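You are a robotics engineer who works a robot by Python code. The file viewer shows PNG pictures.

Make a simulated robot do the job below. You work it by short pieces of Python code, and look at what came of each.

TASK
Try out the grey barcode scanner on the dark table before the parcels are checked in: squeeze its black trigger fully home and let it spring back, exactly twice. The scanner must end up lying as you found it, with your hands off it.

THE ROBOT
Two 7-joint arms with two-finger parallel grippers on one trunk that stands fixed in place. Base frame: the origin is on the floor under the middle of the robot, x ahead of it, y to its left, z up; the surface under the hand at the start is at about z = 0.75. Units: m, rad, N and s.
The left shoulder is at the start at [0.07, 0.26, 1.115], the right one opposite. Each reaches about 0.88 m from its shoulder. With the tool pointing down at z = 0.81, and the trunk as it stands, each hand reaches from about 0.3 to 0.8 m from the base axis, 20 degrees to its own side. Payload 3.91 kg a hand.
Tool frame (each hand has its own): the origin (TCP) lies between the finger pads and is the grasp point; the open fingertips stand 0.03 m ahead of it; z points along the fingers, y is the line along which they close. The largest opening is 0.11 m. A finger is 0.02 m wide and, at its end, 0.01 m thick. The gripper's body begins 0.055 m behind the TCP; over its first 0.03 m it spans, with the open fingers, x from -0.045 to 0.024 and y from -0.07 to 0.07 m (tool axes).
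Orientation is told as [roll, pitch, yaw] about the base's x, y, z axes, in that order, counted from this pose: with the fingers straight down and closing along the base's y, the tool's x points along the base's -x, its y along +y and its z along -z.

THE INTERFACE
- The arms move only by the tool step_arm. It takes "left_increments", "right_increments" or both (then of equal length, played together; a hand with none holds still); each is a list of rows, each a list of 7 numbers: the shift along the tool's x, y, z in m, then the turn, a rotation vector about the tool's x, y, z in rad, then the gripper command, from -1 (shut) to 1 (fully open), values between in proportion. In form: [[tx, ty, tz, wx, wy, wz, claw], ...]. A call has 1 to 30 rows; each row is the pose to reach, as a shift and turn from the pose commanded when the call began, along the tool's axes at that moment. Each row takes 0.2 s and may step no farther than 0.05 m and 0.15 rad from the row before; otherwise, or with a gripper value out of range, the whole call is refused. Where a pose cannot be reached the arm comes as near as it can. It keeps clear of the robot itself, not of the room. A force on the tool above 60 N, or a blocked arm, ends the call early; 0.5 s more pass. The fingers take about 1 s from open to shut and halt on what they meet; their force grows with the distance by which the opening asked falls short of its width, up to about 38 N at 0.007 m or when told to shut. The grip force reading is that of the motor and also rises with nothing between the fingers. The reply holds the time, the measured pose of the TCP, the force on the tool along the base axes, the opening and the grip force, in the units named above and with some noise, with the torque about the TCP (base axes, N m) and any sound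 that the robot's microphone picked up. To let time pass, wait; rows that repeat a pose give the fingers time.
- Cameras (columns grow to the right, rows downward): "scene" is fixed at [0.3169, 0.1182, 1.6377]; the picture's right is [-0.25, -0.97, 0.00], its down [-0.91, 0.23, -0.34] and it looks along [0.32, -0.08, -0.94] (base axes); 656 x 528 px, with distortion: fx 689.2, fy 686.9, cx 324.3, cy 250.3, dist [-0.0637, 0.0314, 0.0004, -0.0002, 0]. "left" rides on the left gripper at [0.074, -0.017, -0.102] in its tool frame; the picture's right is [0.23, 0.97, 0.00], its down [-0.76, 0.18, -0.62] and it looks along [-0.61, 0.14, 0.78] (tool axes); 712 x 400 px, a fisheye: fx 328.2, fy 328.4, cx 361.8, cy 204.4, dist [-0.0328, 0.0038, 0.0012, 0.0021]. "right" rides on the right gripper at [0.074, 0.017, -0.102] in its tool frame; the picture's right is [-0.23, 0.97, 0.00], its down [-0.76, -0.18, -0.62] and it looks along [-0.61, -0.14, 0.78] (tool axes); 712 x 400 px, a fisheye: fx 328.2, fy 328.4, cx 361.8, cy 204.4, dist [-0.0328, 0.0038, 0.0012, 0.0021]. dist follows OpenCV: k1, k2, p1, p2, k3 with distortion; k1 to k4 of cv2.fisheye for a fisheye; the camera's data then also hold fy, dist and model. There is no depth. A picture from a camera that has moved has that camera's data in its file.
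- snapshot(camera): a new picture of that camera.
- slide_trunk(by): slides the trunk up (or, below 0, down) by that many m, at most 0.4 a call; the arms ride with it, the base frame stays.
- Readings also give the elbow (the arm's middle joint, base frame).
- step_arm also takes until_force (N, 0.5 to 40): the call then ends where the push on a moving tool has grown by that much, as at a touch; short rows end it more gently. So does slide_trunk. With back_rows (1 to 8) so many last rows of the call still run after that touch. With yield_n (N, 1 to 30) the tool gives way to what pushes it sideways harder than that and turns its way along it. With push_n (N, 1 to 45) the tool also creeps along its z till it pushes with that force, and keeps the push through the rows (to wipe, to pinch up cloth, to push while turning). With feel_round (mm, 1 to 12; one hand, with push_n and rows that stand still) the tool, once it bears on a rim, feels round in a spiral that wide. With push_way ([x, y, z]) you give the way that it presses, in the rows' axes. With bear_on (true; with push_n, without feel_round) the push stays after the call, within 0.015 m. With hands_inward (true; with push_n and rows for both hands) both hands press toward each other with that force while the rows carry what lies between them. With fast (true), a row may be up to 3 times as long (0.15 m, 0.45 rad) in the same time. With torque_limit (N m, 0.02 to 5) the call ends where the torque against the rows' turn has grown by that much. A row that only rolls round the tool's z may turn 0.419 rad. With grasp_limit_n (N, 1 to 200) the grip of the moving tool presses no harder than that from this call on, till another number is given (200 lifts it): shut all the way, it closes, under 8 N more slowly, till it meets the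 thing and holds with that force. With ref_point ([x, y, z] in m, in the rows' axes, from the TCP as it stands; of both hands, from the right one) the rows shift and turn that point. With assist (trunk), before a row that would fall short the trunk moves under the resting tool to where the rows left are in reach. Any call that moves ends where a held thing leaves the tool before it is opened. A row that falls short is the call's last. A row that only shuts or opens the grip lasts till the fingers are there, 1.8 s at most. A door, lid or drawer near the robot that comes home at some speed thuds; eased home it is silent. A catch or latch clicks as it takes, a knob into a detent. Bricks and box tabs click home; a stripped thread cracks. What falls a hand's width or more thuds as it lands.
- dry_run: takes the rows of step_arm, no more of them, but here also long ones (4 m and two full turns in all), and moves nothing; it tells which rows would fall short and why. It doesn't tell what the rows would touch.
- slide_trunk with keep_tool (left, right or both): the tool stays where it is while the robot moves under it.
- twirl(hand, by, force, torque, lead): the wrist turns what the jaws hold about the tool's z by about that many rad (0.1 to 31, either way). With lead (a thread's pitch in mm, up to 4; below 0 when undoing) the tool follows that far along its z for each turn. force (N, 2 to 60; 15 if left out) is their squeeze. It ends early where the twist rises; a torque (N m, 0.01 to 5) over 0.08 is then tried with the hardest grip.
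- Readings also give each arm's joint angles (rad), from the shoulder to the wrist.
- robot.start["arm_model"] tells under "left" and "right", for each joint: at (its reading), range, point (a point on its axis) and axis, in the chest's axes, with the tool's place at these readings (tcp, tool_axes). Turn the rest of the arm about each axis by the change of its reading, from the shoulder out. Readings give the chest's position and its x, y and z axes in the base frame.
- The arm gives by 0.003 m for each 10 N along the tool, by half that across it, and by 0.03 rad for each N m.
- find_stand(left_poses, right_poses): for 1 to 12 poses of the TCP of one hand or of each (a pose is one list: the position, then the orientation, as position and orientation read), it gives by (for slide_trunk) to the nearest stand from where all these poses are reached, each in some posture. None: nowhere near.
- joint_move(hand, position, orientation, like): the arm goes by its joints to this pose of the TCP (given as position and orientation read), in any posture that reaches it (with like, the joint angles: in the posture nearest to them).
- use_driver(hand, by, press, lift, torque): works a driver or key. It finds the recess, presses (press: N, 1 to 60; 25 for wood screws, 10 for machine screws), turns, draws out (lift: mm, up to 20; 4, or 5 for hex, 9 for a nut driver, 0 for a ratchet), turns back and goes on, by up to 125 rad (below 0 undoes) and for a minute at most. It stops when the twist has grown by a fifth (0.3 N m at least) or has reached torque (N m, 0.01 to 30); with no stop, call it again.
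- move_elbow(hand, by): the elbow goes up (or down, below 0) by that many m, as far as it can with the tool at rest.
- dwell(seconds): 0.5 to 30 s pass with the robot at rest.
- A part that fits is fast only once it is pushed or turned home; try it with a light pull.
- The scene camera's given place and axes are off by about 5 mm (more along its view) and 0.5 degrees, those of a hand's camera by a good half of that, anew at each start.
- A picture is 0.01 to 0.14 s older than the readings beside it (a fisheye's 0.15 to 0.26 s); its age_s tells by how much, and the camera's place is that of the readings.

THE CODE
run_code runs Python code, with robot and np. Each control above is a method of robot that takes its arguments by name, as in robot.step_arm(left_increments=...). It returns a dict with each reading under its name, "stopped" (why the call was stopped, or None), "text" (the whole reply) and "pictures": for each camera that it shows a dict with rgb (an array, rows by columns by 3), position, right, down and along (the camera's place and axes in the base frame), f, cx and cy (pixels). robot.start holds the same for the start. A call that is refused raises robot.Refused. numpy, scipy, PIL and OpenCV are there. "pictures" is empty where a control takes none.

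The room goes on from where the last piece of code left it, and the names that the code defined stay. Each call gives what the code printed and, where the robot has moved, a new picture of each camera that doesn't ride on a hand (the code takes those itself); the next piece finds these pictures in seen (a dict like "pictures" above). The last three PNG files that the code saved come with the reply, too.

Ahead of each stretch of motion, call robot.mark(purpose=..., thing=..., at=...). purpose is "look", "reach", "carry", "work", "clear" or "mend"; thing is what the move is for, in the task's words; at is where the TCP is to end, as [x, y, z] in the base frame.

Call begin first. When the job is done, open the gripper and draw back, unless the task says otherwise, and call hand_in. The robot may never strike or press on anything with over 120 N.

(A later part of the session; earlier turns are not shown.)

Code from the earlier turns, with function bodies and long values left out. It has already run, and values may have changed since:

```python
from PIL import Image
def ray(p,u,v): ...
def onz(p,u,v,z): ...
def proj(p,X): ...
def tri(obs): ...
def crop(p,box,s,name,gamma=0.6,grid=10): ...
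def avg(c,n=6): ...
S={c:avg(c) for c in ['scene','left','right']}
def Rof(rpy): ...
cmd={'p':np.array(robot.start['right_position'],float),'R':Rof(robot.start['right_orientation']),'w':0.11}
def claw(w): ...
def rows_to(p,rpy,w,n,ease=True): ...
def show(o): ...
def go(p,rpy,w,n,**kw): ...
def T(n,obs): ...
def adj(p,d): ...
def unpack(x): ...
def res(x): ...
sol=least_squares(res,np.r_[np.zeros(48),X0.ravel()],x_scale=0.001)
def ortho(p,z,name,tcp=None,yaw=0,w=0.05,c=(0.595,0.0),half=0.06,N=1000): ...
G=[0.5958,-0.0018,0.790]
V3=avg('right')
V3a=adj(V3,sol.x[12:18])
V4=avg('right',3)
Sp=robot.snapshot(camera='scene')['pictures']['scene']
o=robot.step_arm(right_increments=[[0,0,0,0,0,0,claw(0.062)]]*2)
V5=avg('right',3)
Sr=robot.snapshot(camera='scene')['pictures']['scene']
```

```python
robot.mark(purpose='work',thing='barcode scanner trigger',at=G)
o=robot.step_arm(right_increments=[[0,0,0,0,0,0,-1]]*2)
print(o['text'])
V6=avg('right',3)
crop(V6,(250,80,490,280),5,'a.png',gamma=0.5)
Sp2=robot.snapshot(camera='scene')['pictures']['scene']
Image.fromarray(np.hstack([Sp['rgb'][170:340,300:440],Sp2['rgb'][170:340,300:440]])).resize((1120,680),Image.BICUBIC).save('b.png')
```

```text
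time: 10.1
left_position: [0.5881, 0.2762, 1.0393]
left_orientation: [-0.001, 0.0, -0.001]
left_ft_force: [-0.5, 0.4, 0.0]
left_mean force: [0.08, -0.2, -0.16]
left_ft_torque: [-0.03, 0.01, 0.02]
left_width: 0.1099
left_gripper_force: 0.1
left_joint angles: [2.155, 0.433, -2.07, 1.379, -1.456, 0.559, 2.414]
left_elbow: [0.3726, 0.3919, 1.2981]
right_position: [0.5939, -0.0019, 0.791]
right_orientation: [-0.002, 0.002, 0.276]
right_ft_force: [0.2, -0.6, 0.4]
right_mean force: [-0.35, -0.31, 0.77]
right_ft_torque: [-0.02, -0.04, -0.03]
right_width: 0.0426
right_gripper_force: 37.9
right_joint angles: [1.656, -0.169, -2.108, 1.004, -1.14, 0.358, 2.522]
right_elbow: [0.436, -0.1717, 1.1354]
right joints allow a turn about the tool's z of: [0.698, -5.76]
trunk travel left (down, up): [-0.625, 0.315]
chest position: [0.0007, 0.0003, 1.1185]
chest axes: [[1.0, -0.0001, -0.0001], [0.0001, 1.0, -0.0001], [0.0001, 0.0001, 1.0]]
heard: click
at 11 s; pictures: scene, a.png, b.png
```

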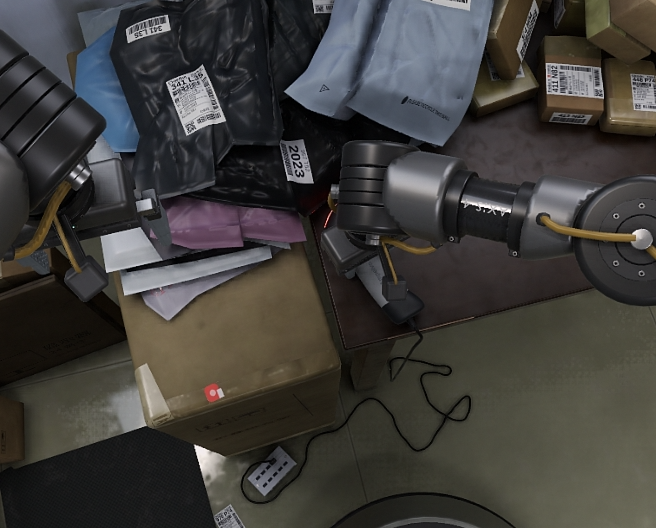

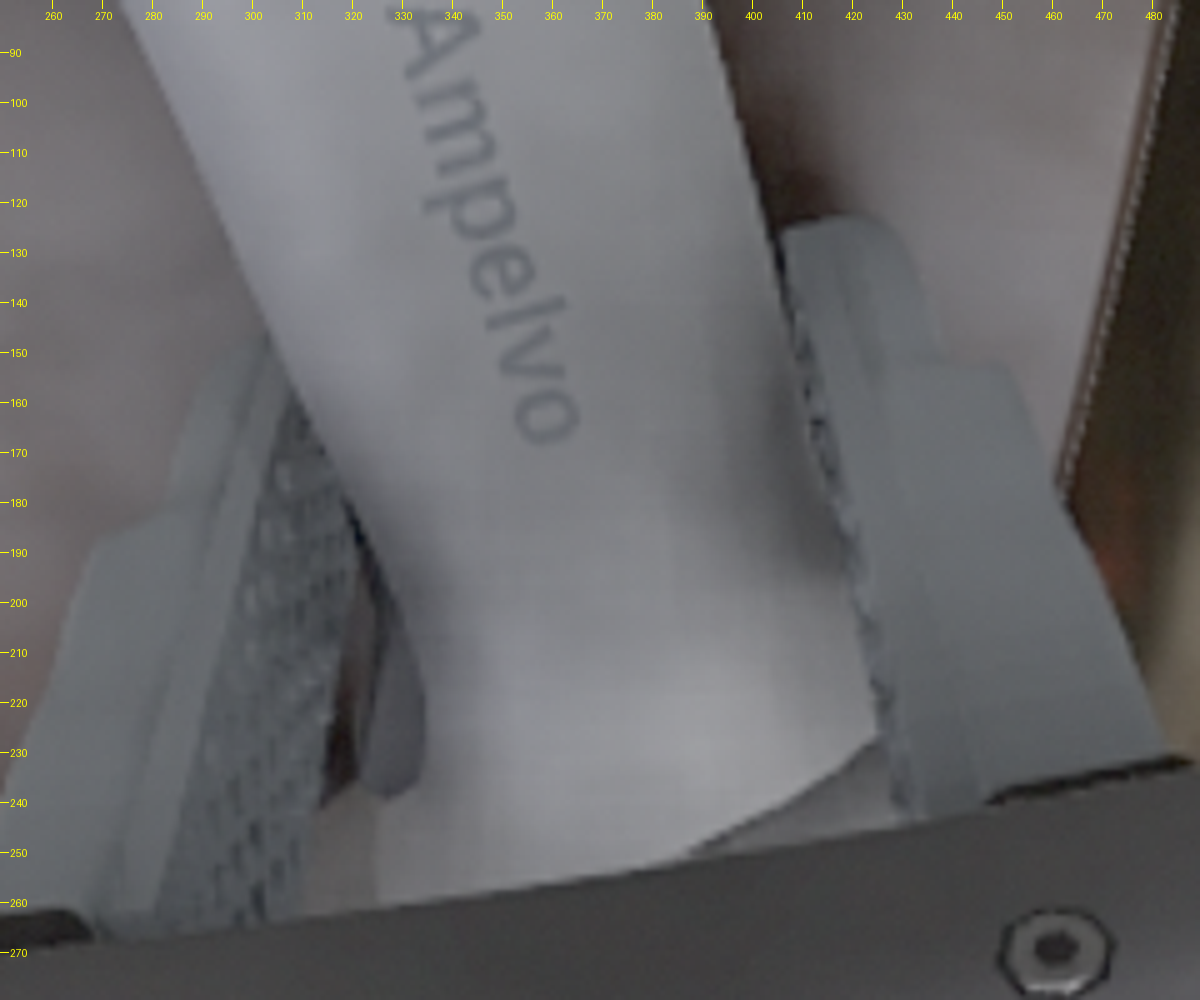

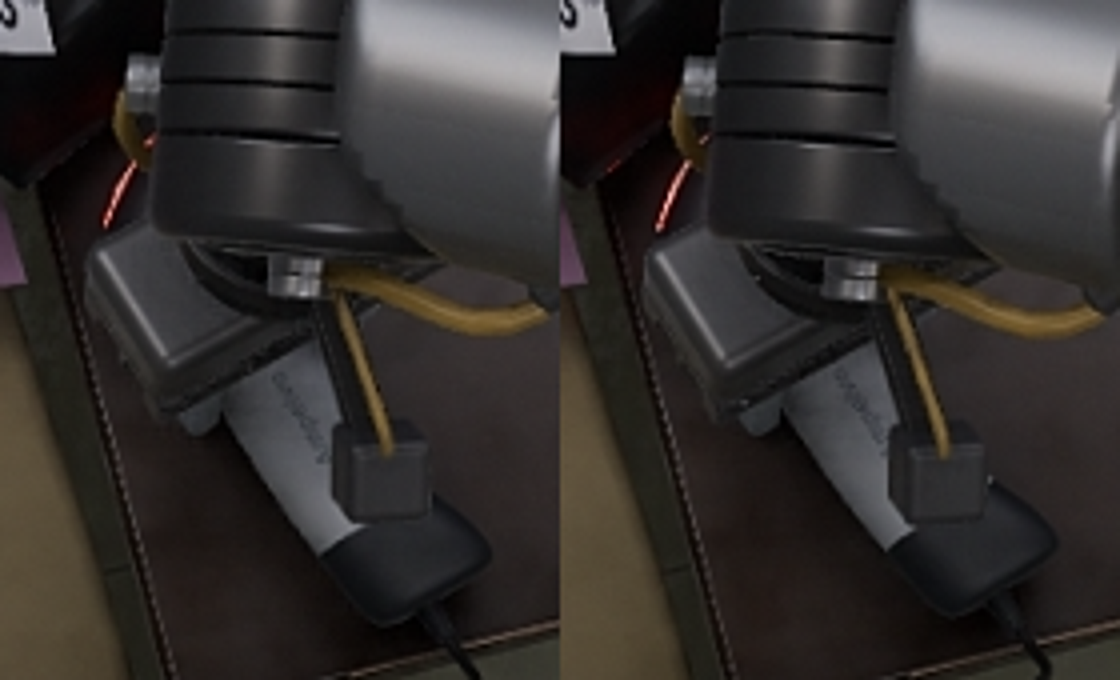

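```python
E=np.array([0.575,-0.09,0.96])
robot.mark(purpose='clear',thing='barcode scanner',at=list(E))
rows=[[0,0,0,0,0,0,claw(0.066)]]
Rt=cmd['R'].T;p0=cmd['p']
path=[((0,0,0.006),0.066),((-0.001,0,0.025),0.066),((-0.002,0,0.055),0.07),((-0.005,-0.008,0.09),0.085),((-0.01,-0.03,0.122),0.1),((-0.015,-0.058,0.148),0.11),((-0.019,-0.08,0.164),0.11),(tuple(E-p0),0.11)]
for d,w in path: rows.append([*map(float,Rt@np.array(d)),0,0,0,claw(w)])
o=robot.step_arm(right_increments=rows)
print(o['text'])
Se=avg('scene',3)
a=np.hstack([S['scene']['rgb'][165:350,295:445],Se['rgb'][165:350,295:445]])
Image.fromarray((255*(a/255)**0.6).astype(np.uint8)).resize((1200,740),Image.BICUBIC).save('b.png')
Ve=avg('right',3)
Image.fromarray((255*(Ve['rgb']/255)**0.6).astype(np.uint8)).resize((1424,800),Image.LANCZOS).save('r.png')
```

```text
time: 13.2
left_position: [0.5881, 0.2762, 1.0394]
left_orientation: [-0.001, 0.0, -0.001]
left_ft_force: [0.1, -0.4, -0.6]
left_ft_torque: [-0.02, -0.01, 0.02]
left_width: 0.1099
left_gripper_force: 0.0
left_joint angles: [2.161, 0.431, -2.072, 1.372, -1.461, 0.564, 2.409]
left_elbow: [0.3724, 0.3942, 1.2989]
right_position: [0.5749, -0.0909, 0.96]
right_orientation: [0.001, 0.002, 0.281]
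right_ft_force: [0.0, -0.2, -0.1]
right_ft_torque: [0.01, 0.01, -0.04]
right_width: 0.1099
right_gripper_force: 0.1
right_joint angles: [2.012, 0.115, -1.998, 1.414, -1.272, 0.492, 2.569]
right_elbow: [0.418, -0.2734, 1.2638]
right joints allow a turn about the tool's z of: [0.349, -5.934]
trunk travel left (down, up): [-0.625, 0.315]
chest position: [-0.0002, -0.0006, 1.1152]
chest axes: [[1.0, 0.0, -0.0001], [0.0, 1.0, 0.0], [0.0001, 0.0, 1.0]]
at 13 s; pictures: scene, b.png, r.png
```

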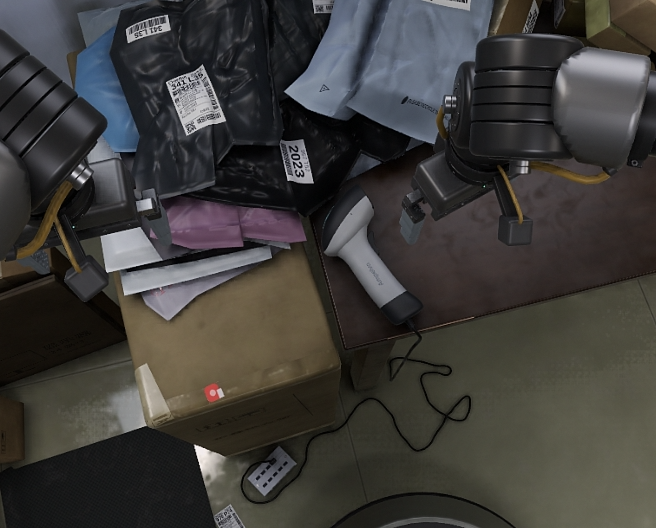

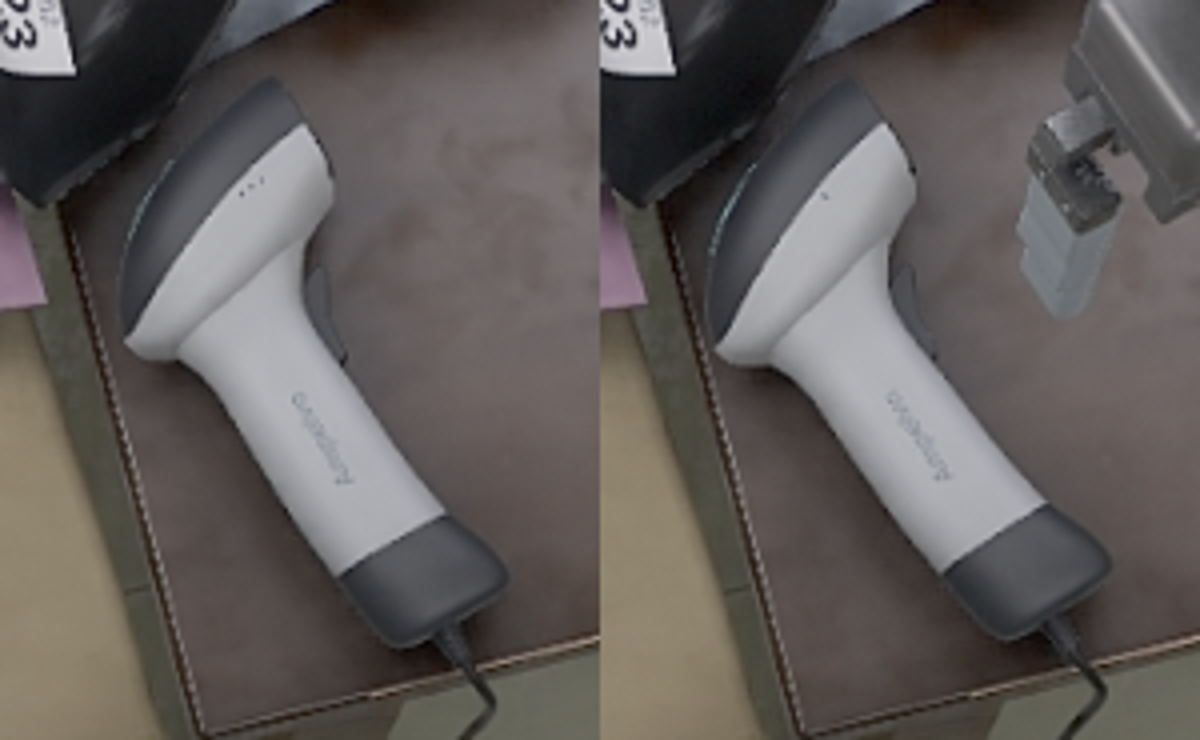

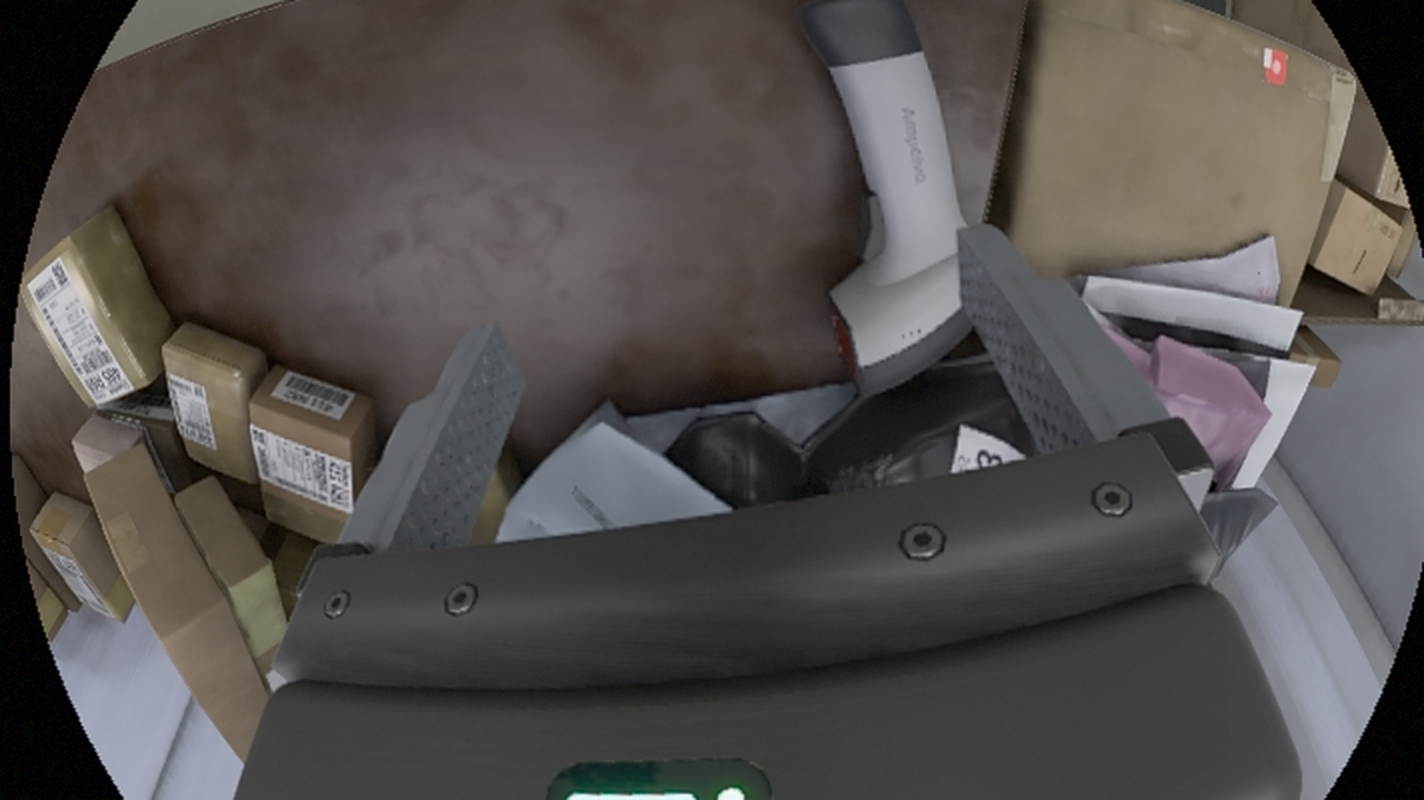

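Request:
hand_in()

```text
Handed in.
```

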